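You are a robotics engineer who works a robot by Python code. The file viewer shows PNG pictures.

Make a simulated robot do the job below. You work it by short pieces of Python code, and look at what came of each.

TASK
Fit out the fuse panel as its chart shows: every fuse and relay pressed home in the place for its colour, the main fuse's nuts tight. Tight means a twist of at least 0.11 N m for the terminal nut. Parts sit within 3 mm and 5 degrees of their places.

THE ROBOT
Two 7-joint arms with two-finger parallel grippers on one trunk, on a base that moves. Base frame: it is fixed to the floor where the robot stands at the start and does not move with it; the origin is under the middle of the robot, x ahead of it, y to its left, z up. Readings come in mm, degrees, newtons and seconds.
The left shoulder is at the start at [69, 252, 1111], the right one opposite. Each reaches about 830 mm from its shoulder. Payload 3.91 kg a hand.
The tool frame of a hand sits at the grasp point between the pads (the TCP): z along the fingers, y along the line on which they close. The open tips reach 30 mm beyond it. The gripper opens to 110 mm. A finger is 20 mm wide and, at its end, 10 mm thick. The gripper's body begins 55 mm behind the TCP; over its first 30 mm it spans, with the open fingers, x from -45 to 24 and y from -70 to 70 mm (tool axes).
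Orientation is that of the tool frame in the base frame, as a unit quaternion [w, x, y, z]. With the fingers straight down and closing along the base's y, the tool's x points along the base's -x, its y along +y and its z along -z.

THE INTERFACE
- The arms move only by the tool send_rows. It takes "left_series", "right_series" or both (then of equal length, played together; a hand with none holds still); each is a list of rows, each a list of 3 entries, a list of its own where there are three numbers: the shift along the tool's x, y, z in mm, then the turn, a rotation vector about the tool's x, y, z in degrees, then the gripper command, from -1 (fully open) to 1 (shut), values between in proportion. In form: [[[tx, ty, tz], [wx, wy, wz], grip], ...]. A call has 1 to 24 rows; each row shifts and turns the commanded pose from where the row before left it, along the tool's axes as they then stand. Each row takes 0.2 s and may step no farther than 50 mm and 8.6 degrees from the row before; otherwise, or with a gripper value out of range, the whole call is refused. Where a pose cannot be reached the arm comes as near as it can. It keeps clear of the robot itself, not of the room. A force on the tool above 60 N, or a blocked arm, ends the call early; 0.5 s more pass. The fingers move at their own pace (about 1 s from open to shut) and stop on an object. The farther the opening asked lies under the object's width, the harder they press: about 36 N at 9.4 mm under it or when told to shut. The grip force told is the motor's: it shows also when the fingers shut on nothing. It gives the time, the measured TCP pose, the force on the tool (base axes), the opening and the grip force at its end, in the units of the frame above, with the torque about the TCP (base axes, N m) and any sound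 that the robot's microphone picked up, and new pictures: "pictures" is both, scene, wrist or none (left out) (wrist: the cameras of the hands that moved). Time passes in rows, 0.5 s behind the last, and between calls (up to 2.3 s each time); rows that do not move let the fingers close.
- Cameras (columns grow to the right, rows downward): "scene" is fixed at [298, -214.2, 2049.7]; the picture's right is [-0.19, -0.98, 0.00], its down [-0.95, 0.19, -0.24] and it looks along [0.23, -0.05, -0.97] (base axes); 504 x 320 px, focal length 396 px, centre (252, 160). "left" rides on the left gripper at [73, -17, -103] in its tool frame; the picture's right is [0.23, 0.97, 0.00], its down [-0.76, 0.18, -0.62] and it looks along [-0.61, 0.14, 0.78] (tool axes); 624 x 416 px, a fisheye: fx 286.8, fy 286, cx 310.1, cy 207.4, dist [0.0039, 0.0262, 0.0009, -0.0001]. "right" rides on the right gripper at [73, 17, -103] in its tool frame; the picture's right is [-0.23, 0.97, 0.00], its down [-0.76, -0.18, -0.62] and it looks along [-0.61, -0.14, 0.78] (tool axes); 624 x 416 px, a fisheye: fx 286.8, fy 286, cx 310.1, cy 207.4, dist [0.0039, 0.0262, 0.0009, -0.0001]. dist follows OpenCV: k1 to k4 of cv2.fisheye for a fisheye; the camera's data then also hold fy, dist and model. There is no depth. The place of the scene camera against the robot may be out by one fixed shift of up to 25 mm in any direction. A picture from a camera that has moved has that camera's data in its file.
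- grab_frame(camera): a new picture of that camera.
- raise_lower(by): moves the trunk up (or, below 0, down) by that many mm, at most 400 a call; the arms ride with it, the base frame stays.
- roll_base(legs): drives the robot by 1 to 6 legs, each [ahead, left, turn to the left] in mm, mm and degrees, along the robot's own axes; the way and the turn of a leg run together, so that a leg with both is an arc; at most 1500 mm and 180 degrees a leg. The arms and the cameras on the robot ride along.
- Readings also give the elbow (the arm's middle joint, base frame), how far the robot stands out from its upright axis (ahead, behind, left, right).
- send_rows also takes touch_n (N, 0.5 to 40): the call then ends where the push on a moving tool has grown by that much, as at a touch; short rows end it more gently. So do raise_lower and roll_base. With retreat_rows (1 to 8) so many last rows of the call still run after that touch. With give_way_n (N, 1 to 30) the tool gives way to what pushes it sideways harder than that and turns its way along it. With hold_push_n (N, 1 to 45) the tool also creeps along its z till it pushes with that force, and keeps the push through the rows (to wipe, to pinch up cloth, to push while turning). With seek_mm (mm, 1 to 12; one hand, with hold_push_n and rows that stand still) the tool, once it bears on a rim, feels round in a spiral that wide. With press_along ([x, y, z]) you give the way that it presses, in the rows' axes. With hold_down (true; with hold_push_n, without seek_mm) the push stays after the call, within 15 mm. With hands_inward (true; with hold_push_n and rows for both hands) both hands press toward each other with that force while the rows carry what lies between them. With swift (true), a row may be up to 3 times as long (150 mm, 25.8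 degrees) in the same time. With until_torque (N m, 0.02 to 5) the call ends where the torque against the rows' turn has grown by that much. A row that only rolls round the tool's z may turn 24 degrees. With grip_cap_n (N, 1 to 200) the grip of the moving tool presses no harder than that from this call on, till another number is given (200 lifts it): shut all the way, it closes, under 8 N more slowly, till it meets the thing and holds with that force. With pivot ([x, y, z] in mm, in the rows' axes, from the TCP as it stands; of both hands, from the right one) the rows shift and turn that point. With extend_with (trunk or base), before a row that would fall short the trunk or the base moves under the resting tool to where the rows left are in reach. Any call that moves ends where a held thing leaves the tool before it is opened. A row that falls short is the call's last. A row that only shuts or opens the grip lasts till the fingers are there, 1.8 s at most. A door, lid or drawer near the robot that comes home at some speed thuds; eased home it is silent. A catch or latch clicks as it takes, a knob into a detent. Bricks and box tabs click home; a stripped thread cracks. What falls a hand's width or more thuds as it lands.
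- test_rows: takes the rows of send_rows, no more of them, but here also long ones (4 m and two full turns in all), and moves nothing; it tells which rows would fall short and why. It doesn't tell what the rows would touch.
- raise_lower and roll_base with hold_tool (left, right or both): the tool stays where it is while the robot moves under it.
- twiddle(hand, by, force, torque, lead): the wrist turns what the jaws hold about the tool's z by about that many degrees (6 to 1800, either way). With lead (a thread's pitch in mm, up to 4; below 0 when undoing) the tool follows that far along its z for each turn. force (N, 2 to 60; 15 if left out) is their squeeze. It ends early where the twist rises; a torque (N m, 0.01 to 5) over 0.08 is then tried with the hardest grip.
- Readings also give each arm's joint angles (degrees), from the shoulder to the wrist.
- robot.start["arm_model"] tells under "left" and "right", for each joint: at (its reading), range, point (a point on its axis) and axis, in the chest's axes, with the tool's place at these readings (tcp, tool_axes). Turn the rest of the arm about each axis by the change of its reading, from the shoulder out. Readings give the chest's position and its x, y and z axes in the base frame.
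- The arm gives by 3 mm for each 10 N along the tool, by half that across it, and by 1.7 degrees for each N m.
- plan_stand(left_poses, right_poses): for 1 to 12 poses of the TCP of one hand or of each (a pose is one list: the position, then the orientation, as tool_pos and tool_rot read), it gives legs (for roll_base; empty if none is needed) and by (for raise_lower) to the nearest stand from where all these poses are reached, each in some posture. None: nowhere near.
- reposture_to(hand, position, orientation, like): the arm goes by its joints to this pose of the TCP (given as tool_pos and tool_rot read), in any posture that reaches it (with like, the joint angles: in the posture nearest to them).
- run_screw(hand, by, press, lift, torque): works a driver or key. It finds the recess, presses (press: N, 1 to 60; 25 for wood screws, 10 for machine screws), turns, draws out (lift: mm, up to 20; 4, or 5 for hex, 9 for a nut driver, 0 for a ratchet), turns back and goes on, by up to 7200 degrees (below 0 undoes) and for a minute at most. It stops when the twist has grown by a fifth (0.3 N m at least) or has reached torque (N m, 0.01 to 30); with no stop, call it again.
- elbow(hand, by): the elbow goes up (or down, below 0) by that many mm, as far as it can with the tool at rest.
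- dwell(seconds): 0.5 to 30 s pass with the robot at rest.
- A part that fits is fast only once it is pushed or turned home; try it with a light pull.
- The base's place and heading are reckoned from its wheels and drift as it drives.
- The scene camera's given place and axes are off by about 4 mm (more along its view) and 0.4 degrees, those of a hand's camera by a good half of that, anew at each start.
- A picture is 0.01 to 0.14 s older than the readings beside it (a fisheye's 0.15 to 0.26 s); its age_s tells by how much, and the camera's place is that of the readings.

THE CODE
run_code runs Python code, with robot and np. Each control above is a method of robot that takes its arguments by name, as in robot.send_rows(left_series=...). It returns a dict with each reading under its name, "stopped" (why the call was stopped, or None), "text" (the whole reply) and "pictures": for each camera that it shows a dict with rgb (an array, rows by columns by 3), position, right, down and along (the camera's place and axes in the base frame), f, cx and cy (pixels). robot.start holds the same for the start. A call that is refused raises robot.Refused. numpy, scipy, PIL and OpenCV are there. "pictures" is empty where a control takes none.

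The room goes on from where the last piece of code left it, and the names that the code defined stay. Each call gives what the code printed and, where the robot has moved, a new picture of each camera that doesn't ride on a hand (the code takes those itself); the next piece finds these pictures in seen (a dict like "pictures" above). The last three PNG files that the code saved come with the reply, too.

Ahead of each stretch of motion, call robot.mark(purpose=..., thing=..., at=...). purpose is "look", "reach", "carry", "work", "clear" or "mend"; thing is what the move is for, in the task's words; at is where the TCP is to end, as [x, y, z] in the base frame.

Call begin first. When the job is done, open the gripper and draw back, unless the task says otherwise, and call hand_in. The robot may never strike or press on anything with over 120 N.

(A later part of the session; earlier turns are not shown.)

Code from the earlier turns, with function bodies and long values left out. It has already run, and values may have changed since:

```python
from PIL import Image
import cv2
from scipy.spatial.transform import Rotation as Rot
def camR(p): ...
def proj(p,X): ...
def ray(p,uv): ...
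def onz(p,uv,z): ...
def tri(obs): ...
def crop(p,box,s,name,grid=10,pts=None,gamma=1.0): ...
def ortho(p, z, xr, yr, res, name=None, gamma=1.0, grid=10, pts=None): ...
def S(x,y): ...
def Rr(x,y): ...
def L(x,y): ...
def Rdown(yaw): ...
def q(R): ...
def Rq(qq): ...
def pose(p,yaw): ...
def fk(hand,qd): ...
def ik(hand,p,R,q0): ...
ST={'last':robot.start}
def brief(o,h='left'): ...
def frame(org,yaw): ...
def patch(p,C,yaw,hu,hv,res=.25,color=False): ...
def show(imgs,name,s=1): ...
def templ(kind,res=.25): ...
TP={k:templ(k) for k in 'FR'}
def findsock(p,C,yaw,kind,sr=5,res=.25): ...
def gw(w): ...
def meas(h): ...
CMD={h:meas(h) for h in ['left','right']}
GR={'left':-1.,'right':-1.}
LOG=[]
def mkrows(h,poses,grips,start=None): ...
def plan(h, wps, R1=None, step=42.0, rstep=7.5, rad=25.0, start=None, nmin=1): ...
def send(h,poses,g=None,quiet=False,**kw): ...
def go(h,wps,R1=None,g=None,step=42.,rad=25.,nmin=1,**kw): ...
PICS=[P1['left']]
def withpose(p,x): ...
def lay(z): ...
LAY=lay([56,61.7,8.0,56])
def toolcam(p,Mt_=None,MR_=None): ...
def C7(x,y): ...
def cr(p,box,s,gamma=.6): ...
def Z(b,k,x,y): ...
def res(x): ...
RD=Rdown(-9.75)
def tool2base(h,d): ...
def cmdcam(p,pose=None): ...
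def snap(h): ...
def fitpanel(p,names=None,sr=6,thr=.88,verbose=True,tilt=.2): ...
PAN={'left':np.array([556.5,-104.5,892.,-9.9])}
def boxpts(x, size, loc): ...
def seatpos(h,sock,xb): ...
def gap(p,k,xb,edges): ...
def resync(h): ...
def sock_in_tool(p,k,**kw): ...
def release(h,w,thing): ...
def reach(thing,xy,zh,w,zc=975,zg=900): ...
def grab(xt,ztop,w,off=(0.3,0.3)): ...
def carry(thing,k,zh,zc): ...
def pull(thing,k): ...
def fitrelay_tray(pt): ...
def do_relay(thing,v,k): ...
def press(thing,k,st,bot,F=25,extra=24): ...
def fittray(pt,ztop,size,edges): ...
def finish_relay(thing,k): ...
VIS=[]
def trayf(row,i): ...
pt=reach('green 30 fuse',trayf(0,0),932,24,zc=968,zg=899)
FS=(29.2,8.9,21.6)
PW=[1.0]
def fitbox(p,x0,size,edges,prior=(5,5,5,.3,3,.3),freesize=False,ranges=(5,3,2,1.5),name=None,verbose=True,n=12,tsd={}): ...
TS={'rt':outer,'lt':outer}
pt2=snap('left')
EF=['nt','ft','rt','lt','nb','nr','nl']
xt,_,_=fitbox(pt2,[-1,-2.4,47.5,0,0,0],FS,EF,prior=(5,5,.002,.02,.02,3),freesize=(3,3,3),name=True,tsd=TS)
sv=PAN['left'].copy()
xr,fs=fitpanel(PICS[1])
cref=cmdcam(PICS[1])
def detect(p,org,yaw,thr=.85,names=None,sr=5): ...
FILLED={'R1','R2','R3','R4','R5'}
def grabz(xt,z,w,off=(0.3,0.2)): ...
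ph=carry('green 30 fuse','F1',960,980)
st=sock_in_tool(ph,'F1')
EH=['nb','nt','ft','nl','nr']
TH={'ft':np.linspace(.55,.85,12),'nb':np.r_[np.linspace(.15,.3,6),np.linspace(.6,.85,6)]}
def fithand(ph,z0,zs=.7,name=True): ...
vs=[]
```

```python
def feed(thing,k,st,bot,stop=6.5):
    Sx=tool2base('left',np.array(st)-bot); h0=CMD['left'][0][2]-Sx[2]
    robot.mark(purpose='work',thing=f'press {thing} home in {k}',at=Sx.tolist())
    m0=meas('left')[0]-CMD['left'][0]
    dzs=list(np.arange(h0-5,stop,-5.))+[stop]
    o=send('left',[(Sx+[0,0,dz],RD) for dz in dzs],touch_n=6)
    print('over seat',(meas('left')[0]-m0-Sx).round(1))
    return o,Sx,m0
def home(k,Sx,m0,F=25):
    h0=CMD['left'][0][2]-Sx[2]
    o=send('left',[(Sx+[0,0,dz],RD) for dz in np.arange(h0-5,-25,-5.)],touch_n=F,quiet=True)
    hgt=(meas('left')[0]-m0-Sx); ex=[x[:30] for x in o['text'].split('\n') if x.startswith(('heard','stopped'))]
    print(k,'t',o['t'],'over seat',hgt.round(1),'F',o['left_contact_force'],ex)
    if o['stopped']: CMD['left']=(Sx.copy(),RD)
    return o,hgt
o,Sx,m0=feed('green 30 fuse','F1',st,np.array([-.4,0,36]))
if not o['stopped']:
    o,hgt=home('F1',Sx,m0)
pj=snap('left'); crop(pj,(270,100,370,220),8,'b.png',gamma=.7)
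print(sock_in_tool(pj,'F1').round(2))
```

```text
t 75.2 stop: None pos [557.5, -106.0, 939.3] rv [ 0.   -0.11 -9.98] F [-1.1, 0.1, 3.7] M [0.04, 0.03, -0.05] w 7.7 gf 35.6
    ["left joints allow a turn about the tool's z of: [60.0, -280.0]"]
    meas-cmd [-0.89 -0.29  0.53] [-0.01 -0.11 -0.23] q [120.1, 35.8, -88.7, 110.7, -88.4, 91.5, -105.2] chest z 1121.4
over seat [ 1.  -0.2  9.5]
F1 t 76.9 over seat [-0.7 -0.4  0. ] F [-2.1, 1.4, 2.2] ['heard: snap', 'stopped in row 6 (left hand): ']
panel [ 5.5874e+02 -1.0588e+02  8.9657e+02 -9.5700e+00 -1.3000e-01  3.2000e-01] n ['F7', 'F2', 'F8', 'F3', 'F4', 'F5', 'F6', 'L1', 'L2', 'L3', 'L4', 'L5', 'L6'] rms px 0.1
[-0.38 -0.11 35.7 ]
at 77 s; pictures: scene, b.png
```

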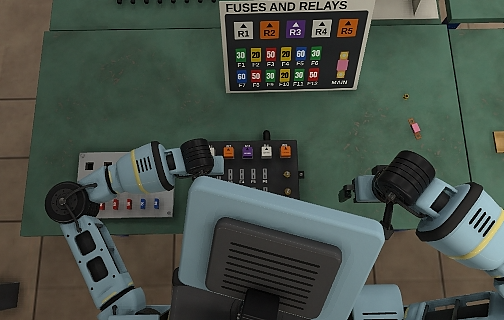

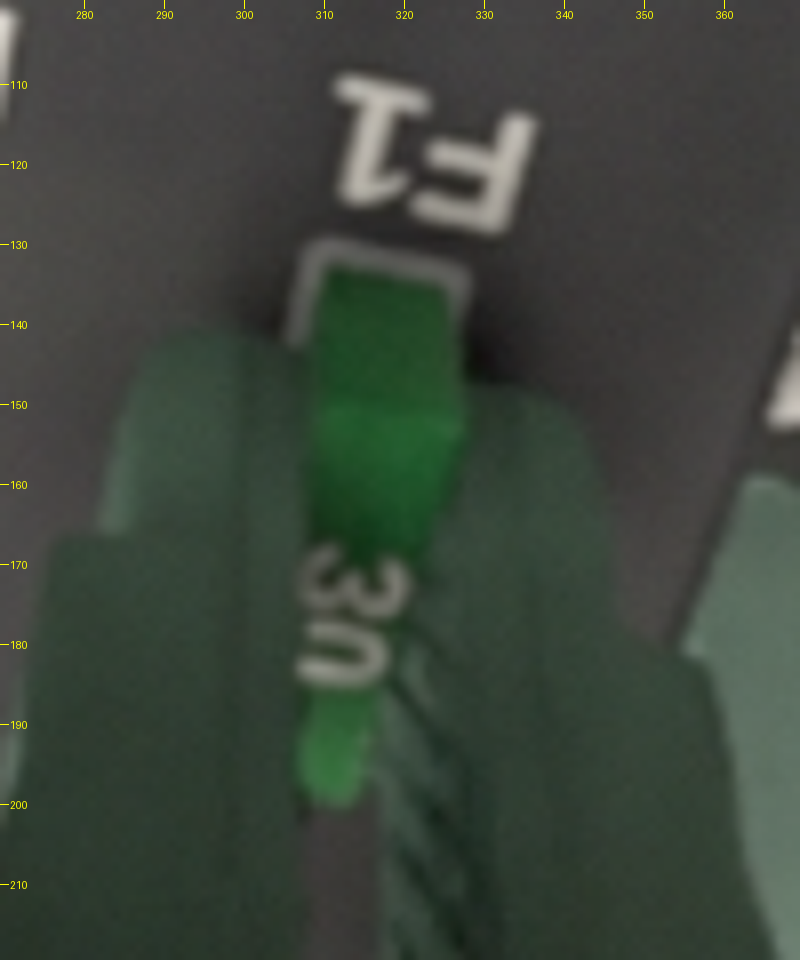

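```python
FS=(28.5,8.9,21.7); TOFF=np.array([1.0,-2.3,0])
NAME={'G':'green 30 fuse','Y':'yellow 20 fuse','R':'red 50 fuse','B':'blue 60 fuse'}
TRAY={(0,0):'G',(0,1):'G',(0,2):'G',(0,3):'Y',(0,4):'Y',(0,5):'Y',(1,0):'B',(1,1):'B',(1,2):'R',(1,3):'R',(1,4):'R',(1,5):'G'}
CHART=dict(zip([f'F{i}' for i in range(1,13)],'GYRYBGBRGYGR'))
def colour(p,x):
    uv=proj(toolcam(p),boxpts(x,x[6:],[(.65,0,0),(-.65,0,0)])).round().astype(int)
    c=np.mean([p['rgb'][v,u] for u,v in uv],0).astype(np.uint8); h=cv2.cvtColor(c[None,None],cv2.COLOR_RGB2HSV)[0,0,0]*2
    h=int(cv2.cvtColor(c[None,None],cv2.COLOR_RGB2HSV)[0,0,0])*2
    return 'R' if h<20 or h>330 else 'Y' if h<70 else 'G' if h<170 else 'B'
def reach(thing,xy,zh,w,zc=975,zg=900):
    robot.mark(purpose='reach',thing=thing,at=[xy[0],xy[1],zg])
    P_=CMD['left'][0]
    ps=plan('left',[[P_[0],P_[1],zc],[xy[0],xy[1],zc],[xy[0],xy[1],zh]],RD,step=42,rad=22); ps+=[ps[-1]]*2
    gs=[GR['left']]*2+[gw(w)]*(len(ps)-2)
    o=send('left',ps,gs,quiet=True); assert not o['stopped']; return snap('left')
def finish_fuse(k):
    thing=NAME[CHART[k]]
    assert pull(thing,k)
    release('left',21,f'{thing} in {k}'); FILLED.add(k)
def do_fuse(slot,k):
    global TOFF
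    c=TRAY[slot]; assert c==CHART[k]; thing=NAME[c]
    xy=trayf(*slot)+TOFF
    pt=reach(thing,xy,932,24,zc=966,zg=903)
    xt,med,fr=fitbox(pt,[0,0,42.5,0,0,0],FS,EF,prior=(5,5,.3,.02,.02,2),name=True,tsd=TS,ranges=(7,5,3,2,1.5)); VIS.append(pt['vis'])
    assert med<.5 and fr>.7 and np.hypot(*xt[:2])<5 and colour(pt,xt)==c
    TOFF=TOFF+.6*RD.apply([xt[0],xt[1],0])
    o=grabz(xt,904,21,off=(.3,.1)); zg=o['left_tool_pos'][2]
    assert 6.8<o['left_grip_width']<9.5
    z0=.5*(zg-888.4)+.5*14.4
    ph=carry(thing,k,960,980); ST['ph']=ph
    xb,med,fr=fithand(ph,z0,.01); VIS.append(ph['vis'])
    x,fs=fitpanel(ph); PAN['left']=x[:4].copy(); st=RD.inv().apply(fs(k)-CMD['left'][0]); print('socket',st.round(2))
    b=boxpts(xb,xb[6:],(0,0,1)); b=np.array([b[0],-.1,b[2]-.3])
    assert med<.9 and fr>.6 and abs(b[0])<3 and np.hypot(*st[:2])<5
    o,Sx,hgt=press(thing,k,st,b)
    pj=snap('left'); VIS.append(cr(pj,(275,110,355,210),5,.8))
    print('seated',sock_in_tool(pj,k,verbose=False).round(2),'expected',b.round(2))
    assert 'snap' in o['text'] and hgt[2]<4
    finish_fuse(k)
PAN['left']=np.array([558.5,-105.8,896,-9.7])
finish_fuse('F1')
VIS=[]
try: do_fuse((0,3),'F2')
finally: show(VIS,'a.png')
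```

```text
pull 3.6 F [0.7, -2.3, -4.4] moved 0.1 []
box [-1.3, 0.18, 42.17, 0.0, -0.0, 0.12, 28.5, 8.9, 21.7] n 84 / 84 med 0.2 bottom [-1.3   0.18 63.87]
t 82.6 stop: None pos [579.9, 163.0, 900.4] rv [ 0.23  0.23 -9.76] F [0.0, 0.4, 0.5] M [-0.01, 0.0, 0.02] w 7.8 gf 35.9
    ["left joints allow a turn about the tool's z of: [30.0, -310.0]"]
    meas-cmd [-0.56 -0.3  -3.6 ] [ 0.25  0.21 -0.01] q [115.3, 75.6, -89.9, 113.4, -92.1, 87.6, -142.1] chest z 1120.9
t 85.5 stop: None pos [551.3, -138.9, 956.2] rv [ 0.11  0.11 -9.76] F [0.1, -0.4, -0.6] M [0.03, -0.03, 0.01] w 7.8 gf 35.8
    ["left joints allow a turn about the tool's z of: [70.0, -270.0]"]
    meas-cmd [-1.47  0.41 -3.8 ] [ 0.12  0.1  -0.01] q [121.4, 30.1, -87.4, 107.6, -86.5, 93.2, -102.3] chest z 1121.6
box [0.6, -0.27, 13.2, 0.03, -0.67, -0.03, 29.0, 8.9, 21.6] n 54 / 60 med 0.25 bottom [ 0.35 -0.28 34.8 ]
panel [ 5.5838e+02 -1.0671e+02  8.9660e+02 -9.8600e+00 -3.0000e-01  2.0000e-02] n ['F7', 'F8', 'F3', 'F9', 'F4', 'F10', 'F5', 'F6', 'L1', 'L2', 'L3', 'L4', 'L5', 'L6', 'L7'] rms px 0.08
socket [ 6.000e-02 -9.100e-01  6.322e+01]
F2 t 88.0 over seat [ 0.9  0.1 -0.4] F [-1.9, 1.9, 3.7] ['heard: snap', 'stopped in row 10 (left hand):']
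seated [ 0.87 -0.06 33.25] expected [ 0.35 -0.1  34.5 ]
pull 4.3 F [0.4, 1.8, -7.2] moved 0.0 []
at 90 s; pictures: scene, a.png
```

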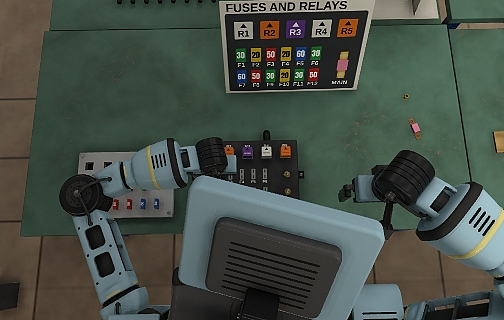

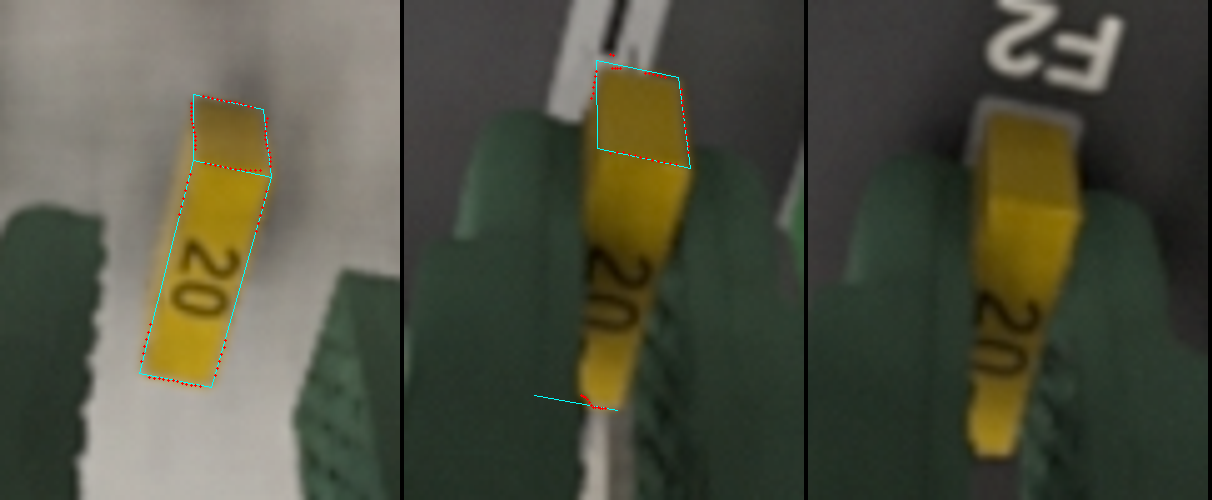

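```python
ZB=[-3.0]
def do_fuse(slot,k):
    global TOFF
    c=TRAY[slot]; assert c==CHART[k]; thing=NAME[c]; print('---',k,thing)
    xy=trayf(*slot)+TOFF
    pt=reach(thing,xy,930-ZB[0],24,zc=964-ZB[0],zg=903); ST['pt']=pt
    ZB[0]=.6*ZB[0]+.4*(meas('left')[0][2]-CMD['left'][0][2])
    z=CMD['left'][0][2]+ZB[0]-887.5
    xt,med,fr=fitbox(pt,[0,0,z,0,0,0],FS,EF,prior=(5,5,.3,.02,.02,2),name=True,tsd=TS,ranges=(7,5,3,2,1.5)); VIS.append(pt['vis'])
    assert med<.5 and fr>.7 and np.hypot(*xt[:2])<5 and colour(pt,xt)==c
    TOFF=TOFF+.6*RD.apply([xt[0],xt[1],0])
    o=grabz(xt,902.5-ZB[0],21,off=(.3,.1)); zg=o['left_tool_pos'][2]
    assert 6.8<o['left_grip_width']<9.5
    z0=.75*(zg-888.5)+.25*14.0
    ph=carry(thing,k,957-ZB[0],977-ZB[0]); ST['ph']=ph
    ZB[0]=.6*ZB[0]+.4*(meas('left')[0][2]-CMD['left'][0][2])
    xb,med,fr=fithand(ph,z0,.01); VIS.append(ph['vis'])
    x,fs=fitpanel(ph); PAN['left']=x[:4].copy(); st=RD.inv().apply(fs(k)-CMD['left'][0]); print('socket',st.round(2))
    b=boxpts(xb,xb[6:],(0,0,1)); b=np.array([b[0],-.1,b[2]-.3])
    assert med<.9 and fr>.6 and abs(b[0])<3 and np.hypot(*st[:2])<5
    o,Sx,hgt=press(thing,k,st,b)
    pj=snap('left'); VIS.append(cr(pj,(275,110,355,210),5,.8))
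    print('seated',sock_in_tool(pj,k,verbose=False).round(2),'expected',b.round(2))
    assert 'snap' in o['text'] and hgt[2]<4
    finish_fuse(k)
def showall(name='a.png',n=6):
    rows=[np.hstack(VIS[i:i+n]+[np.zeros_like(VIS[0])]*(n-len(VIS[i:i+n]))) for i in range(0,len(VIS),n)]
    if rows:
        im=Image.fromarray(np.vstack(rows)); im.resize((int(im.width*.65),int(im.height*.65)),Image.LANCZOS).save(name)
VIS=[]
try:
    do_fuse((1,2),'F3'); do_fuse((0,4),'F4')
finally: showall()
```

```text
--- F3 red 50 fuse
box [-0.53, 0.84, 42.27, 0.0, -0.0, 0.05, 28.5, 8.9, 21.7] n 84 / 84 med 0.16 bottom [-0.53  0.84 63.97]
t 94.2 stop: None pos [517.0, 133.2, 902.2] rv [ 0.11  0.11 -9.87] F [0.4, 0.0, -0.3] M [0.01, -0.01, -0.04] w 7.9 gf 36.1
    ["left joints allow a turn about the tool's z of: [40.0, -300.0]"]
    meas-cmd [-1.63 -0.92 -3.58] [ 0.12  0.1  -0.12] q [110.6, 78.9, -85.5, 127.6, -93.4, 88.4, -131.3] chest z 1123.7
t 97.1 stop: None pos [543.2, -174.5, 955.2] rv [ 0.11  0.11 -9.87] F [-1.4, -0.3, -0.2] M [-0.04, 0.02, 0.03] w 7.9 gf 36.2
    ["left joints allow a turn about the tool's z of: [70.0, -270.0]"]
    meas-cmd [-3.54 -0.8  -5.08] [ 0.12  0.1  -0.12] q [120.7, 24.1, -87.2, 104.4, -87.2, 93.2, -99.5] chest z 1123.5
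box [1.04, -0.32, 13.78, 0.03, -0.41, -0.06, 29.0, 8.9, 21.6] n 56 / 60 med 0.34 bottom [ 0.88 -0.34 35.38]
panel [ 5.5964e+02 -1.0535e+02  8.9953e+02 -9.7900e+00 -3.0000e-01 -2.0000e-02] n ['F7', 'F8', 'F9', 'F4', 'F10', 'F5', 'F11', 'F6', 'L1', 'L2', 'L3', 'L4', 'L5', 'L6', 'L7', 'L8'] rms px 0.09
socket [-1.09  1.55 60.41]
F3 t 99.5 over seat [-0.1 -0.6 -1.7] F [-2.9, -1.5, 3.5] ['heard: snap', 'stopped in row 9 (left hand): ']
seated [ 1.4  -0.13 34.63] expected [ 0.88 -0.1  35.08]
pull 4.2 F [-2.8, -2.6, -6.0] moved 0.0 []
--- F4 yellow 20 fuse
box [0.82, 0.85, 41.76, 0.0, -0.0, 0.0, 28.5, 8.9, 21.7] n 84 / 84 med 0.24 bottom [ 0.82  0.85 63.46]
t 106.0 stop: None pos [585.8, 203.9, 900.6] rv [ 0.34  0.23 -9.87] F [-0.4, -0.4, 0.2] M [0.0, -0.01, -0.04] w 8.0 gf 36.5
    ["left joints allow a turn about the tool's z of: [20.0, -320.0]"]
    meas-cmd [-0.64 -0.26 -6.38] [ 0.36  0.2  -0.12] q [114.9, 79.0, -89.6, 109.4, -92.0, 87.3, -149.6] chest z 1122.1
t 109.6 stop: None pos [542.1, -206.5, 953.5] rv [ 0.23  0.11 -9.87] F [0.3, 0.7, -1.1] M [0.0, 0.03, 0.0] w 8.0 gf 36.1
    ["left joints allow a turn about the tool's z of: [70.0, -270.0]"]
    meas-cmd [-0.19 -0.64 -7.98] [ 0.24  0.09 -0.12] q [120.0, 18.6, -87.1, 99.9, -88.0, 93.3, -98.7] chest z 1125.4
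box [0.51, -0.19, 12.58, 0.02, -1.13, -0.03, 29.0, 8.9, 21.6] n 51 / 60 med 0.22 bottom [ 0.08 -0.2  34.17]
panel [ 5.5611e+02 -1.0588e+02  9.0195e+02 -9.8200e+00 -2.3000e-01  5.0000e-02] n ['F7', 'F8', 'F9', 'F10', 'F5', 'F11', 'F6', 'L1', 'L2', 'L3', 'L4', 'L5', 'L6', 'L7', 'L8', 'L9'] rms px 0.09
socket [ 3.43 -1.12 59.1 ]
F4 t 112.0 over seat [ 1.8  0.2 -0.3] F [0.7, 0.7, 0.5] ['heard: snap', 'stopped in row 10 (left hand):']
seated [ 0.72 -0.1  32.75] expected [ 0.08 -0.1  33.87]
pull 2.8 F [1.5, -0.2, -4.9] moved 0.0 []
at 114 s; pictures: scene, a.png
```

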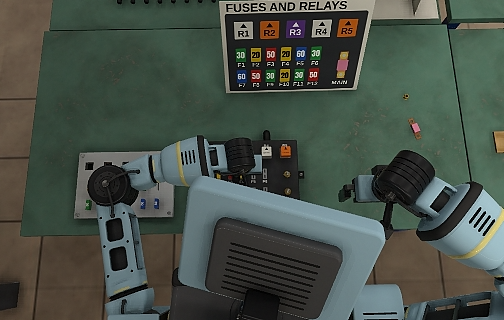

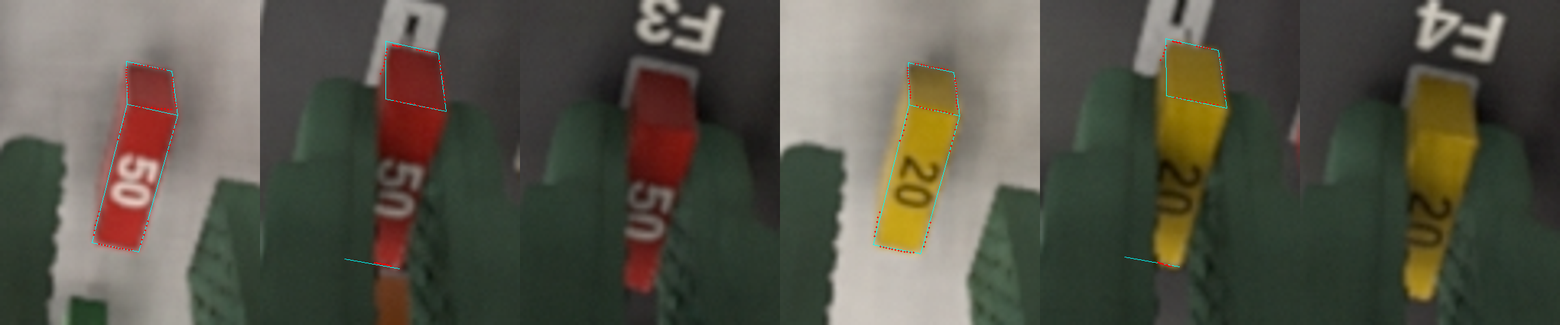

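```python
def zsync(p=None,g=.7):
    P_,R=CMD['left']; d=g*(meas('left')[0][2]-P_[2]); CMD['left']=(P_+[0,0,d],R)
    if p is not None: p['cmd']=(CMD['left'][0].copy(),R)
CMD['left']=(CMD['left'][0]-[0,0,8.5],RD); PAN['left'][2]=894.5
def do_fuse(slot,k):
    global TOFF
    c=TRAY[slot]; assert c==CHART[k]; thing=NAME[c]; print('---',k,thing)
    xy=trayf(*slot)+TOFF
    pt=reach(thing,xy,931,24,zc=965,zg=903); zsync(pt); ST['pt']=pt
    z=CMD['left'][0][2]-887.8
    xt,med,fr=fitbox(pt,[0,0,z,0,0,0],FS,EF,prior=(5,5,.3,.02,.02,2),name=True,tsd=TS,ranges=(7,5,3,2,1.5)); VIS.append(pt['vis'])
    assert med<.5 and fr>.7 and np.hypot(*xt[:2])<5 and colour(pt,xt)==c
    TOFF=TOFF+.6*RD.apply([xt[0],xt[1],0])
    o=grabz(xt,903,21,off=(.3,.1)); zg=o['left_tool_pos'][2]
    assert 6.8<o['left_grip_width']<9.5
    z0=.75*(zg-889)+.25*13.5
    ph=carry(thing,k,958,978); zsync(ph); ST['ph']=ph
    xb,med,fr=fithand(ph,z0,.01); VIS.append(ph['vis'])
    x,fs=fitpanel(ph); PAN['left']=.5*PAN['left']+.5*x[:4]; st=RD.inv().apply(fs(k)-CMD['left'][0]); print('socket',st.round(2))
    b=boxpts(xb,xb[6:],(0,0,1)); b=np.array([b[0]+.3,-.1,b[2]-.4])
    assert med<.9 and fr>.6 and abs(b[0])<3 and np.hypot(*st[:2])<5
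    o,Sx,hgt=press(thing,k,st,b)
    pj=snap('left'); VIS.append(cr(pj,(275,110,355,210),5,.8))
    print('seated',sock_in_tool(pj,k,verbose=False).round(2),'expected',b.round(2))
    assert 'snap' in o['text'] and hgt[2]<4
    CMD['left']=(CMD['left'][0]-[0,0,2],RD)
    finish_fuse(k)
VIS=[]
try:
    do_fuse((1,0),'F5'); do_fuse((0,1),'F6')
finally: showall()
```

```text
--- F5 blue 60 fuse
box [1.14, 1.33, 43.08, 0.0, -0.0, -0.39, 28.5, 8.9, 21.7] n 84 / 84 med 0.14 bottom [ 1.14  1.33 64.78]
t 117.8 stop: None pos [503.8, 57.2, 902.1] rv [ 0.11  0.   -9.87] F [0.2, -1.5, 0.2] M [-0.04, 0.01, 0.0] w 7.8 gf 36.1
    ["left joints allow a turn about the tool's z of: [50.0, -280.0]"]
    meas-cmd [ 0.28  0.13 -0.9 ] [ 0.11 -0.01 -0.12] q [111.2, 67.2, -86.8, 131.3, -94.5, 89.3, -116.0] chest z 1126.2
t 120.7 stop: None pos [532.2, -239.7, 955.5] rv [ 0.23  0.   -9.87] F [1.3, -1.4, -0.3] M [0.0, 0.04, 0.0] w 7.8 gf 35.8
    ["left joints allow a turn about the tool's z of: [70.0, -270.0]"]
    meas-cmd [-0.73  0.18 -2.5 ] [ 0.23 -0.02 -0.12] q [120.4, 13.0, -86.7, 96.4, -87.9, 93.7, -96.5] chest z 1123.2
box [0.02, -0.54, 13.2, 0.01, -0.38, -0.07, 29.0, 8.9, 21.6] n 50 / 60 med 0.36 bottom [-0.12 -0.54 34.8 ]
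panel [ 5.5705e+02 -1.0662e+02  8.9311e+02 -9.7800e+00 -2.8000e-01  1.2000e-01] n ['F7', 'F8', 'F9', 'F10', 'F11', 'F6', 'F12', 'L1', 'L2', 'L3', 'L4', 'L5', 'L6', 'L7', 'L8', 'L9', 'L10'] rms px 0.08
socket [-1.14 -0.57 62.44]
F5 t 123.2 over seat [-0.3 -1.7  0.5] F [-2.2, 2.3, 3.5] ['heard: snap', 'stopped in row 10 (left hand):']
seated [ 0.04 -0.13 34.32] expected [ 0.18 -0.1  34.4 ]
pull 4.2 F [0.0, -0.4, -9.6] moved 0.4 []
--- F6 green 30 fuse
box [1.73, -0.1, 43.68, 0.0, -0.0, -0.23, 28.5, 8.9, 21.7] n 83 / 84 med 0.25 bottom [ 1.73 -0.1  65.38]
t 129.4 stop: None pos [564.9, 86.4, 904.7] rv [ 0.23  0.   -9.98] F [0.7, -1.1, 0.6] M [-0.01, -0.01, 0.02] w 7.6 gf 36.1
    ["left joints allow a turn about the tool's z of: [40.0, -300.0]"]
    meas-cmd [ 0.77 -0.19  1.7 ] [ 0.23 -0.02 -0.23] q [111.7, 66.8, -85.6, 118.6, -93.4, 89.7, -128.4] chest z 1124.5
t 132.7 stop: None pos [526.1, -275.6, 958.2] rv [ 0.23  0.   -9.98] F [-0.3, -0.2, -0.2] M [-0.01, -0.01, 0.02] w 7.6 gf 35.4
    ["left joints allow a turn about the tool's z of: [70.0, -270.0]"]
    meas-cmd [-1.56 -1.83  0.2 ] [ 0.23 -0.02 -0.23] q [120.0, 7.1, -86.5, 90.8, -88.4, 93.8, -96.2] chest z 1126.2
box [0.22, -0.56, 15.15, 0.01, -0.69, -0.08, 29.0, 8.9, 21.6] n 50 / 60 med 0.29 bottom [-0.05 -0.56 36.75]
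panel [ 5.5691e+02 -1.0636e+02  8.9315e+02 -9.7500e+00 -3.1000e-01  9.0000e-02] n ['F7', 'F8', 'F9', 'F10', 'F11', 'F12', 'L1', 'L2', 'L3', 'L4', 'L5', 'L6', 'L7', 'L8', 'L9', 'L10', 'L11'] rms px 0.08
socket [-4.700e-01 -6.000e-02  6.404e+01]
F6 t 135.2 over seat [ 0.7  2.3 -0.8] F [-2.1, 0.9, 3.2] ['heard: snap', 'stopped in row 10 (left hand):']
seated [ 0.33 -0.17 36.3 ] expected [ 0.25 -0.1  36.35]
pull 4.1 F [0.9, -1.3, -10.0] moved 0.5 []
at 137 s; pictures: scene, a.png
```

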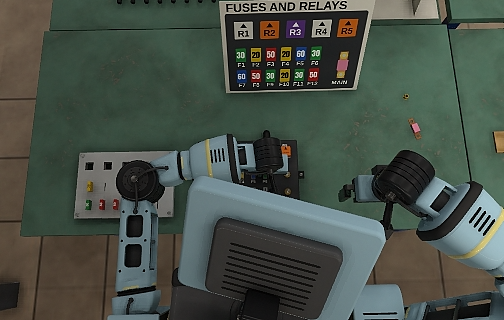

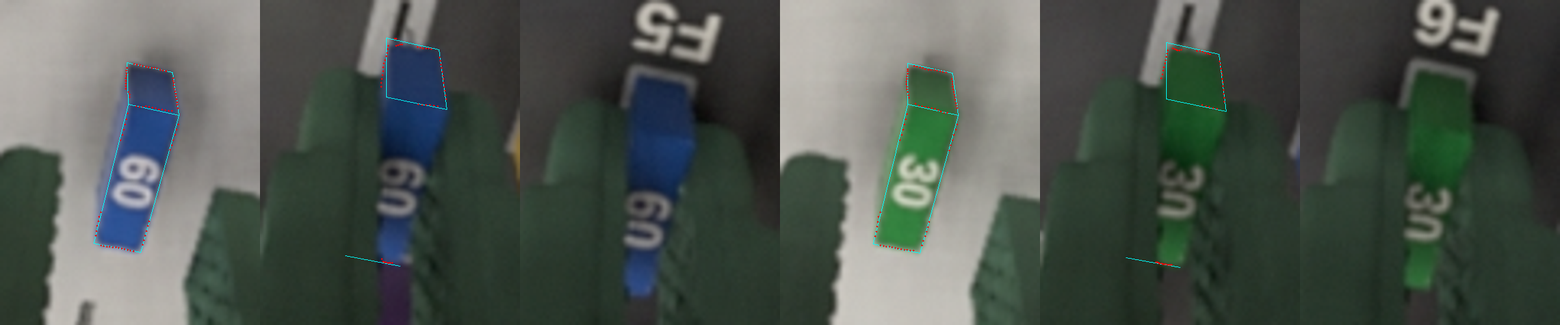

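```python
def pull(thing,k):
    Sx=CMD['left'][0].copy(); f0=ST['last']['left_contact_force'][2]; z0=meas('left')[0][2]
    d=float(np.clip((f0+5.5)/2.6,1.5,8))
    robot.mark(purpose='work',thing=f'light pull on {thing} in {k}',at=(Sx+[0,0,d]).tolist())
    o=send('left',[(Sx+[0,0,d],RD)]*3,quiet=True)
    f=o['left_contact_force']; dz=meas('left')[0][2]-z0
    print('pull',round(d,1),'F',f,'moved',round(dz,1),[x for x in o['text'].split('\n') if x.startswith(('heard','stopped'))])
    return f[2]<-2.2
VIS=[]
try:
    do_fuse((1,1),'F7'); do_fuse((1,3),'F8'); do_fuse((0,2),'F9')
finally: showall(); crop(ST['ph'],(0,0,624,416),2,'b.png',grid=0)
```

```text
--- F7 blue 60 fuse
box [-1.82, -1.88, 45.19, 0.0, -0.0, -0.06, 28.5, 8.9, 21.7] n 84 / 84 med 0.21 bottom [-1.82 -1.88 66.89]
t 141.6 stop: None pos [510.8, 94.7, 903.3] rv [ 0.11  0.11 -9.64] F [-0.4, 0.5, 0.9] M [0.0, 0.0, -0.01] w 7.7 gf 36.0
    ["left joints allow a turn about the tool's z of: [40.0, -290.0]"]
    meas-cmd [-0.3   0.86  0.3 ] [0.12 0.1  0.11] q [112.0, 73.7, -85.1, 130.3, -92.8, 89.9, -123.3] chest z 1116.6
t 144.0 stop: None pos [500.1, -97.5, 959.9] rv [ 0.11  0.11 -9.64] F [0.8, -0.8, 0.2] M [-0.05, -0.04, 0.0] w 7.7 gf 36.6
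    ["left joints allow a turn about the tool's z of: [70.0, -270.0]"]
    meas-cmd [-1.46 -0.7   1.9 ] [0.12 0.1  0.11] q [118.8, 38.1, -82.9, 122.4, -86.2, 96.0, -95.3] chest z 1121.8
box [0.68, -0.3, 14.1, 0.04, -0.64, -0.05, 29.0, 8.9, 21.6] n 53 / 60 med 0.24 bottom [ 0.44 -0.32 35.7 ]
panel [ 5.5809e+02 -1.0698e+02  8.9447e+02 -1.0040e+01 -2.1000e-01  5.0000e-02] n ['F8', 'F9', 'F10', 'F11', 'F12', 'L2', 'L3', 'L4', 'L5', 'L6', 'L7', 'L8', 'L9', 'L10', 'L11', 'L12'] rms px 0.05
socket [-1.44 -0.18 64.85]
F7 t 146.4 over seat [ 0.9  0.3 -0.7] F [-2.3, 1.7, 1.1] ['heard: snap', 'stopped in row 10 (left hand):']
seated [ 0.74 -0.17 35.47] expected [ 0.74 -0.1  35.3 ]
pull 2.5 F [0.5, 0.2, -2.7] moved 0.0 []
--- F8 red 50 fuse
box [-1.03, -0.56, 43.62, 0.0, -0.0, -0.12, 28.5, 8.9, 21.7] n 84 / 84 med 0.2 bottom [-1.04 -0.56 65.32]
t 152.3 stop: None pos [523.0, 174.1, 902.0] rv [ 0.11  0.11 -9.76] F [-0.2, 0.1, 0.5] M [-0.01, -0.03, 0.01] w 7.8 gf 36.0
    ["left joints allow a turn about the tool's z of: [30.0, -310.0]"]
    meas-cmd [-1.98  1.28 -1.  ] [ 0.12  0.1  -0.01] q [111.0, 84.0, -84.7, 124.8, -92.2, 88.4, -139.2] chest z 1119.4
t 155.2 stop: None pos [495.3, -130.1, 957.9] rv [ 0.11  0.11 -9.76] F [0.9, 0.2, 0.6] M [0.01, 0.01, -0.01] w 7.8 gf 36.5
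    ["left joints allow a turn about the tool's z of: [80.0, -260.0]"]
    meas-cmd [-1.1  0.4 -0.1] [ 0.12  0.1  -0.01] q [119.2, 31.9, -83.7, 119.5, -86.4, 95.5, -92.1] chest z 1121.5
box [0.83, -0.59, 13.13, -0.03, -0.47, -0.09, 29.0, 8.9, 21.6] n 55 / 60 med 0.55 bottom [ 0.65 -0.58 34.72]
panel [ 5.5846e+02 -1.0636e+02  8.9434e+02 -9.9400e+00 -2.2000e-01 -6.0000e-02] n ['F9', 'F10', 'F11', 'F12', 'L3', 'L4', 'L5', 'L6', 'L7', 'L8', 'L9', 'L10', 'L11', 'L12'] rms px 0.06
socket [-0.96  0.49 63.55]
F8 t 157.6 over seat [-1.1  0.4  1.3] F [-2.2, 1.3, 1.9] ['heard: snap', 'stopped in row 9 (left hand): ']
seated [ 0.46 -0.13 35.27] expected [ 0.95 -0.1  34.32]
pull 2.8 F [-2.5, 0.8, -4.0] moved 0.0 []
--- F9 green 30 fuse
box [2.84, -0.54, 45.26, 0.0, -0.0, -0.09, 28.5, 8.9, 21.7] n 84 / 84 med 0.3 bottom [ 2.84 -0.54 66.96]
t 163.3 stop: None pos [567.4, 124.7, 904.8] rv [ 0.    0.   -9.87] F [0.0, -0.9, -0.9] M [-0.01, -0.01, 0.02] w 8.0 gf 36.6
    ["left joints allow a turn about the tool's z of: [30.0, -300.0]"]
    meas-cmd [-2.74  0.55  1.8 ] [ 0.    0.   -0.12] q [110.7, 72.0, -84.0, 117.2, -92.9, 89.6, -134.9] chest z 1122.7
t 166.3 stop: None pos [490.0, -165.2, 959.3] rv [ 0.    0.   -9.76] F [-0.3, 0.4, -1.0] M [-0.02, 0.02, 0.02] w 8.0 gf 36.5
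    ["left joints allow a turn about the tool's z of: [80.0, -260.0]"]
    meas-cmd [-1.06 -1.36  1.3 ] [ 0.    0.   -0.01] q [119.4, 25.8, -83.7, 115.9, -86.7, 95.6, -89.7] chest z 1121.2
box [-2.59, -0.59, 15.23, 0.05, -0.13, -0.07, 29.0, 8.9, 21.6] n 54 / 60 med 0.24 bottom [-2.64 -0.61 36.83]
panel [ 5.5735e+02 -1.0525e+02  8.9381e+02 -9.8200e+00  0.0000e+00  1.0000e-02] n ['F10', 'F11', 'F12', 'L1', 'L4', 'L5', 'L6', 'L7', 'L8', 'L9', 'L10', 'L11', 'L12'] rms px 0.07
socket [ 0.68  1.03 65.08]
F9 t 168.8 over seat [-0.3  0.8  0.6] F [1.2, 0.9, 1.3] ['heard: snap', 'stopped in row 9 (left hand): ']
seated [-2.58 -0.19 37.05] expected [-2.34 -0.1  36.43]
pull 2.6 F [-0.5, -2.5, -4.3] moved 0.0 []
at 171 s; pictures: scene, a.png, b.png
```

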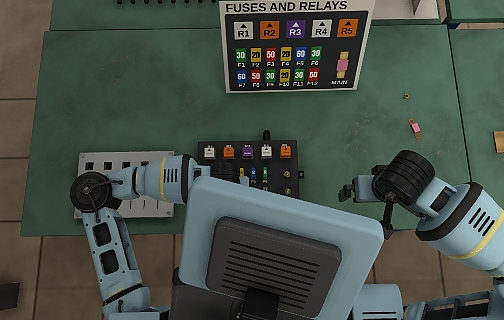

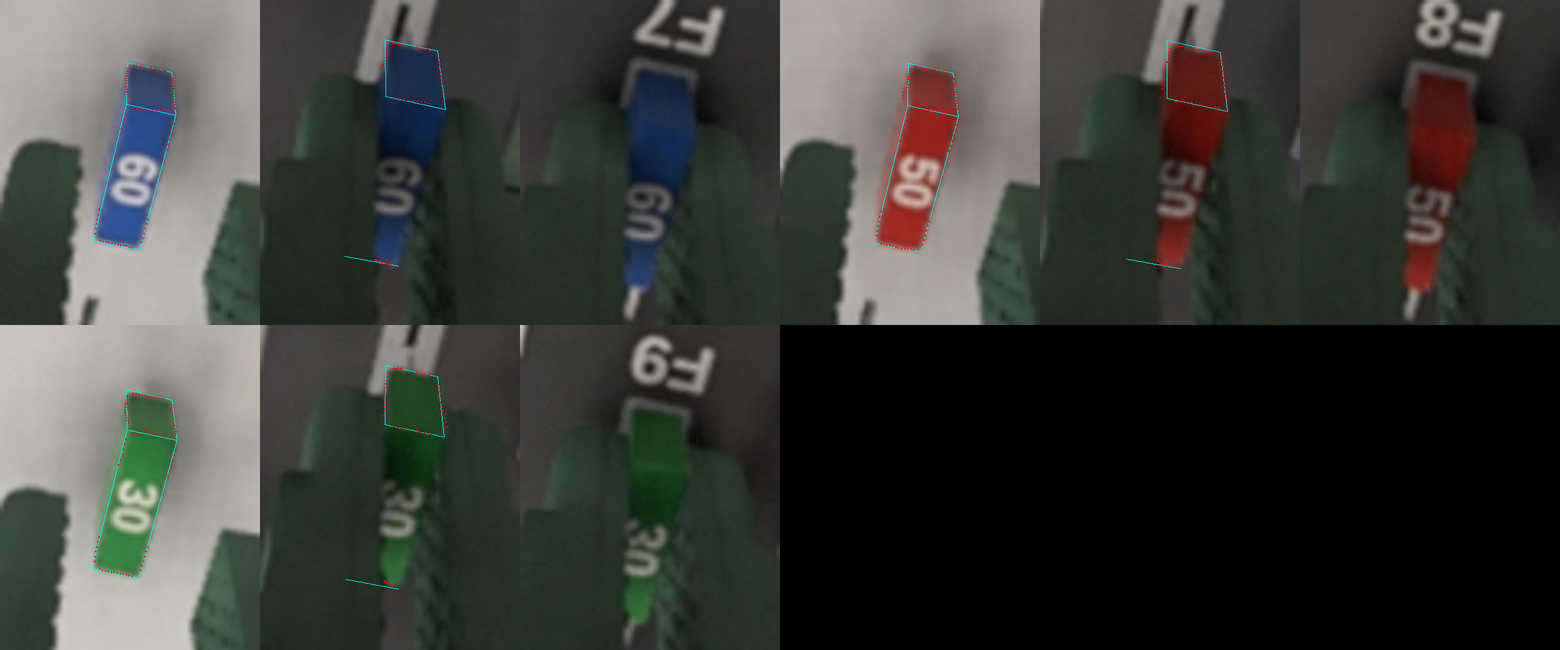

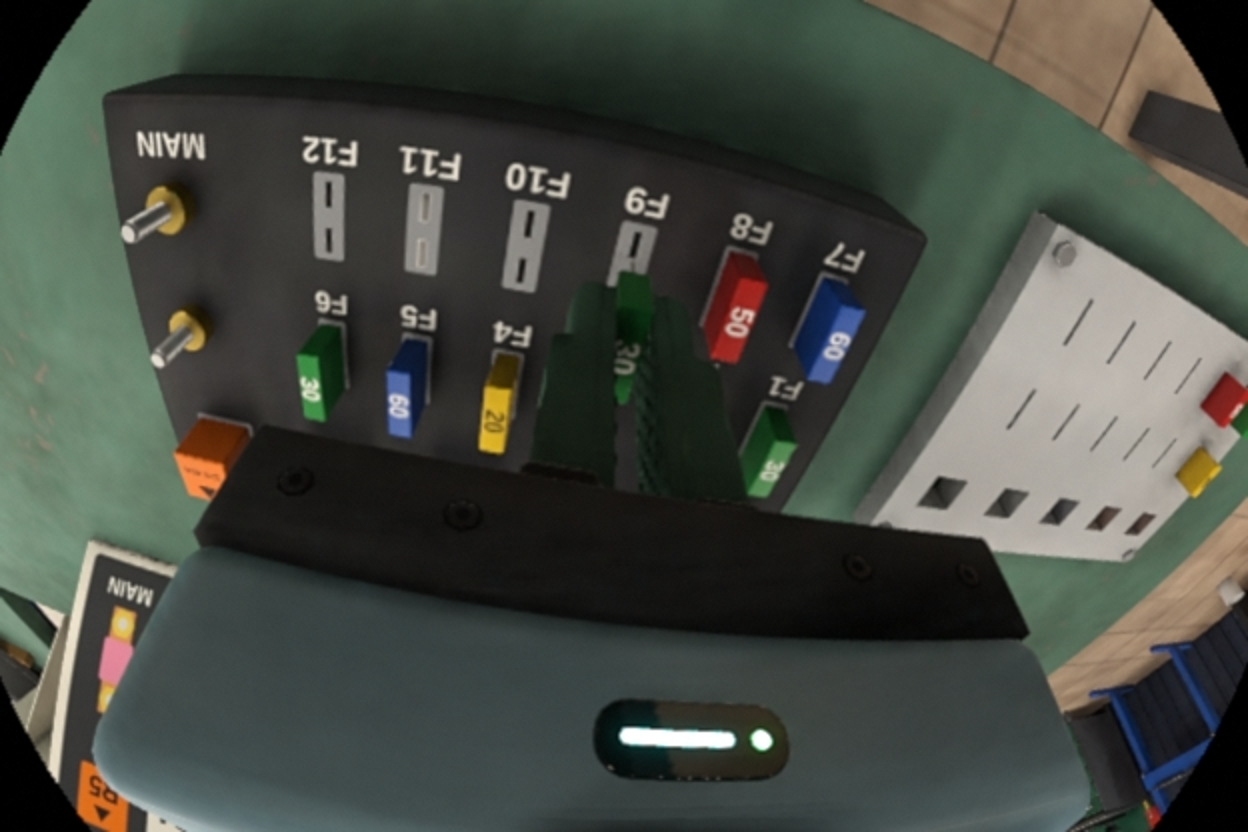

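```python
HOV={'F9':ST['ph']}
VIS=[]
try:
    for sl,k in [((0,5),'F10'),((1,5),'F11'),((1,4),'F12')]:
        do_fuse(sl,k); HOV[k]=ST['ph']
finally: showall(); crop(ST['ph'],(0,0,624,416),2,'b.png',grid=0)
```

```text
--- F10 yellow 20 fuse
box [-1.33, 1.9, 45.25, -0.0, -0.0, 0.16, 28.5, 8.9, 21.7] n 81 / 84 med 0.19 bottom [-1.33  1.9  66.95]
t 175.7 stop: None pos [591.9, 244.2, 904.7] rv [ 0.11  0.   -9.98] F [-0.1, -0.8, 0.0] M [-0.01, 0.05, 0.0] w 7.6 gf 36.1
    ["left joints allow a turn about the tool's z of: [10.0, -320.0]"]
    meas-cmd [-1.34  0.11  1.7 ] [ 0.11 -0.01 -0.23] q [104.8, 81.6, -77.5, 104.9, -92.4, 89.3, -157.0] chest z 1122.4
t 179.4 stop: None pos [483.3, -197.4, 959.2] rv [ 0.11  0.   -9.98] F [0.2, 0.0, 0.0] M [0.0, 0.02, 0.01] w 7.6 gf 36.2
    ["left joints allow a turn about the tool's z of: [80.0, -260.0]"]
    meas-cmd [-1.68 -0.64  1.2 ] [ 0.11 -0.01 -0.23] q [119.4, 20.0, -84.0, 112.3, -87.2, 95.6, -87.5] chest z 1121.4
box [0.37, -0.29, 15.15, 0.01, 0.17, -0.0, 29.0, 8.9, 21.6] n 55 / 60 med 0.5 bottom [ 0.43 -0.29 36.75]
panel [ 5.5825e+02 -1.0593e+02  8.9337e+02 -9.7900e+00 -2.3000e-01  1.0000e-02] n ['F11', 'F12', 'L1', 'L2', 'L5', 'L6', 'L7', 'L8', 'L9', 'L10', 'L11', 'L12'] rms px 0.07
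socket [-7.600e-01 -3.000e-02  6.509e+01]
F10 t 181.8 over seat [-0.6  1.5  0.7] F [-1.0, 1.0, 4.2] ['heard: snap', 'stopped in row 9 (left hand): ']
seated [ 0.16 -0.23 37.26] expected [ 0.73 -0.1  36.35]
pull 3.7 F [-0.6, 2.4, -7.4] moved 0.1 []
--- F11 green 30 fuse
box [-1.44, 0.31, 45.58, 0.0, -0.0, -0.38, 28.5, 8.9, 21.7] n 84 / 84 med 0.31 bottom [-1.44  0.31 67.28]
t 188.7 stop: None pos [536.8, 252.0, 903.6] rv [ 0.11  0.   -9.98] F [0.3, -0.5, -0.4] M [-0.01, 0.02, 0.01] w 7.8 gf 35.6
    ["left joints allow a turn about the tool's z of: [10.0, -320.0]"]
    meas-cmd [-2.07 -0.98  0.6 ] [ 0.11 -0.01 -0.23] q [106.6, 91.1, -80.5, 115.8, -91.2, 87.3, -155.3] chest z 1119.5
t 192.6 stop: None pos [479.0, -229.5, 958.9] rv [ 0.    0.   -9.98] F [0.1, 0.9, 1.8] M [-0.04, 0.02, 0.02] w 7.8 gf 36.3
    ["left joints allow a turn about the tool's z of: [80.0, -260.0]"]
    meas-cmd [-0.55  0.85  0.9 ] [ 0.    0.   -0.23] q [118.9, 14.4, -84.4, 107.8, -88.0, 95.3, -86.6] chest z 1124.9
box [-0.06, -0.73, 14.33, 0.05, -0.5, -0.06, 29.0, 8.9, 21.6] n 52 / 60 med 0.6 bottom [-0.25 -0.75 35.92]
panel [ 5.5748e+02 -1.0741e+02  8.9376e+02 -9.6800e+00 -1.4000e-01  8.0000e-02] n ['F12', 'L1', 'L2', 'L3', 'L6', 'L7', 'L8', 'L9', 'L10', 'L11', 'L12'] rms px 0.05
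socket [-0.14 -1.71 64.44]
F11 t 195.0 over seat [-0.7  0.8  1.6] F [-1.3, 3.4, 2.7] ['heard: snap', 'stopped in row 9 (left hand): ']
seated [-0.4  -0.14 36.39] expected [ 0.05 -0.1  35.52]
pull 3.2 F [0.7, 2.6, -3.6] moved 0.1 []
--- F12 red 50 fuse
box [1.05, -2.33, 44.2, 0.0, -0.0, -0.28, 28.5, 8.9, 21.7] n 84 / 84 med 0.2 bottom [ 1.05 -2.33 65.9 ]
t 201.5 stop: None pos [529.8, 212.2, 903.8] rv [ 0.11 -0.11 -9.98] F [0.6, 1.8, 0.6] M [0.03, -0.02, -0.02] w 7.7 gf 36.1
    ["left joints allow a turn about the tool's z of: [20.0, -320.0]"]
    meas-cmd [-0.28  0.79  0.8 ] [ 0.1  -0.12 -0.23] q [104.2, 87.9, -79.4, 121.0, -92.6, 87.1, -147.1] chest z 1126.0
t 205.3 stop: None pos [471.5, -264.4, 960.6] rv [  0.11  -0.11 -10.1 ] F [-0.5, -0.3, -0.6] M [-0.02, 0.03, -0.01] w 7.7 gf 36.0
    ["left joints allow a turn about the tool's z of: [80.0, -260.0]"]
    meas-cmd [-2.21  0.31  2.6 ] [ 0.1  -0.12 -0.35] q [118.8, 8.1, -84.7, 102.4, -88.6, 95.3, -85.7] chest z 1128.0
box [-0.43, -0.78, 14.48, 0.01, -0.67, -0.1, 29.0, 8.9, 21.6] n 55 / 60 med 0.64 bottom [-0.68 -0.79 36.07]
panel [ 5.5806e+02 -1.0610e+02  8.9290e+02 -9.6400e+00 -1.8000e-01  2.5000e-01] n ['L1', 'L2', 'L3', 'L4', 'L7', 'L8', 'L9', 'L10', 'L11', 'L12'] rms px 0.05
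socket [-0.6   0.5  66.08]
F12 t 207.7 over seat [ 0.5 -1.2  1.7] F [-4.4, 1.8, 3.8] ['heard: snap', 'stopped in row 10 (left hand):']
seated [-0.94 -0.15 37.37] expected [-0.38 -0.1  35.67]
pull 3.6 F [-3.9, -1.2, -4.3] moved 0.0 []
at 209 s; pictures: scene, a.png, b.png
```

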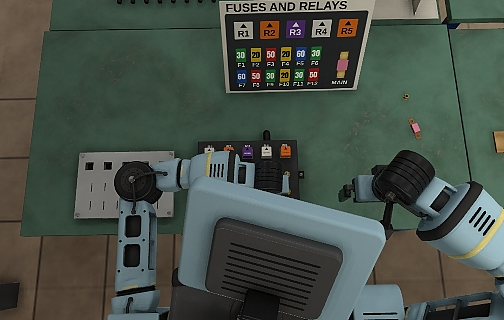

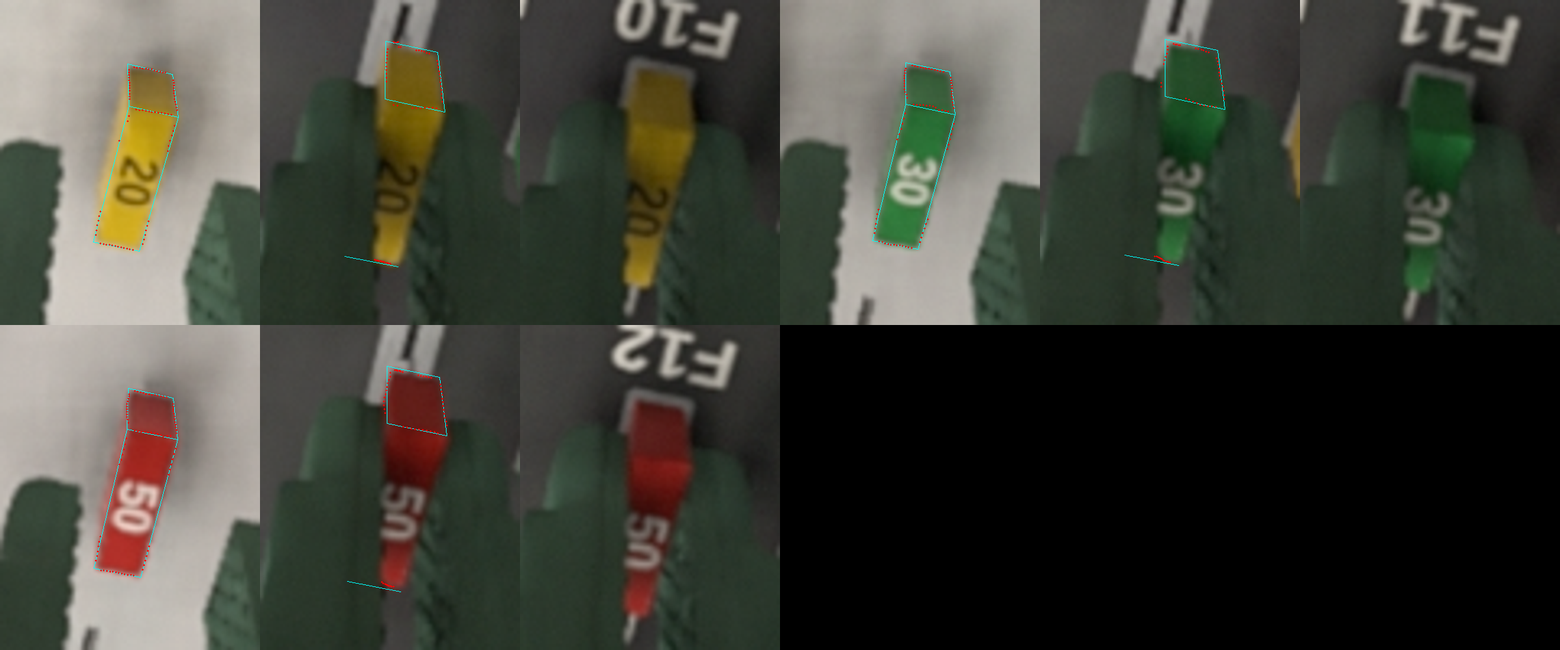

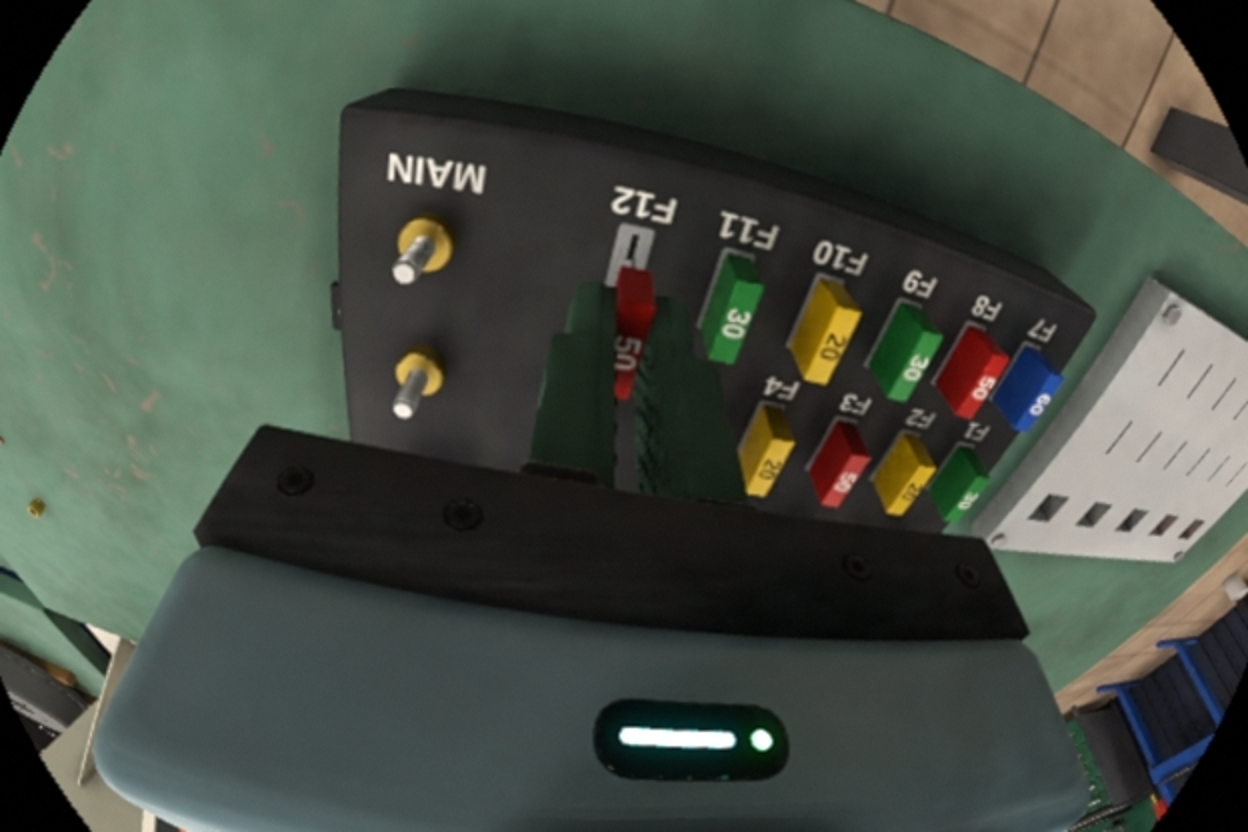

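```python
def panelcam(p,**kw):
    x,fs=fitpanel(p,**kw); c=cmdcam(p)
    Rw=(Rot.from_rotvec(np.radians([x[4],x[5],0]))*Rot.from_euler('z',x[3],degrees=True)).as_matrix()
    d=dict(c); d['position']=Rw.T@(c['position']-x[:3]); d['right'],d['down'],d['along']=(Rw.T@camR(c)).T; return d
PC={k:panelcam(p) for k,p in HOV.items()}
now=snap('left'); PC['now']=panelcam(now)
ims=[]
for k in ['F9','F12','now']:
    c=PC[k]; uv=proj(c,[-28,-236,15])[0].astype(int); b=(max(uv[0]-40,0),uv[1]-70,max(uv[0]-40,0)+80,uv[1]+70); print(k,b,c['position'].round(1)); ims.append(cr(c,b,6,.8))
show(ims,'a.png')
pr=snap('right'); crop(pr,(0,0,624,416),2,'b.png',grid=0)
```

```text
panel [ 5.5734e+02 -1.0528e+02  8.9384e+02 -9.8300e+00  0.0000e+00  1.0000e-02] n ['L1', 'L4', 'L5', 'L6', 'L7', 'L8', 'L9', 'L10', 'L11', 'L12'] rms px 0.05
panel [ 5.5823e+02 -1.0595e+02  8.9341e+02 -9.7900e+00 -2.3000e-01  2.0000e-02] n ['L1', 'L2', 'L5', 'L6', 'L7', 'L8', 'L9', 'L10', 'L11', 'L12'] rms px 0.07
panel [ 5.5746e+02 -1.0744e+02  8.9377e+02 -9.6900e+00 -1.7000e-01  9.0000e-02] n ['L1', 'L2', 'L3', 'L6', 'L7', 'L8', 'L9', 'L10', 'L11', 'L12'] rms px 0.04
panel [ 5.5807e+02 -1.0609e+02  8.9289e+02 -9.6400e+00 -1.7000e-01  2.4000e-01] n ['L1', 'L2', 'L3', 'L4', 'L7', 'L8', 'L9', 'L10', 'L11', 'L12'] rms px 0.06
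panel [ 5.5851e+02 -1.0632e+02  8.9354e+02 -9.6600e+00 -1.2000e-01 -5.0000e-02] n ['L2', 'L3', 'L6', 'L7', 'L8', 'L9', 'L10', 'L11', 'L12'] rms px 0.05
F9 (np.int64(40), np.int64(73), np.int64(120), np.int64(213)) [-128.9  -87.4  170.9]
F12 (np.int64(164), np.int64(94), np.int64(244), np.int64(234)) [-130.9 -189.3  171.7]
now (np.int64(149), np.int64(119), np.int64(229), np.int64(259)) [-130.3 -188.2  143.2]
at 209 s; pictures: a.png, b.png
```

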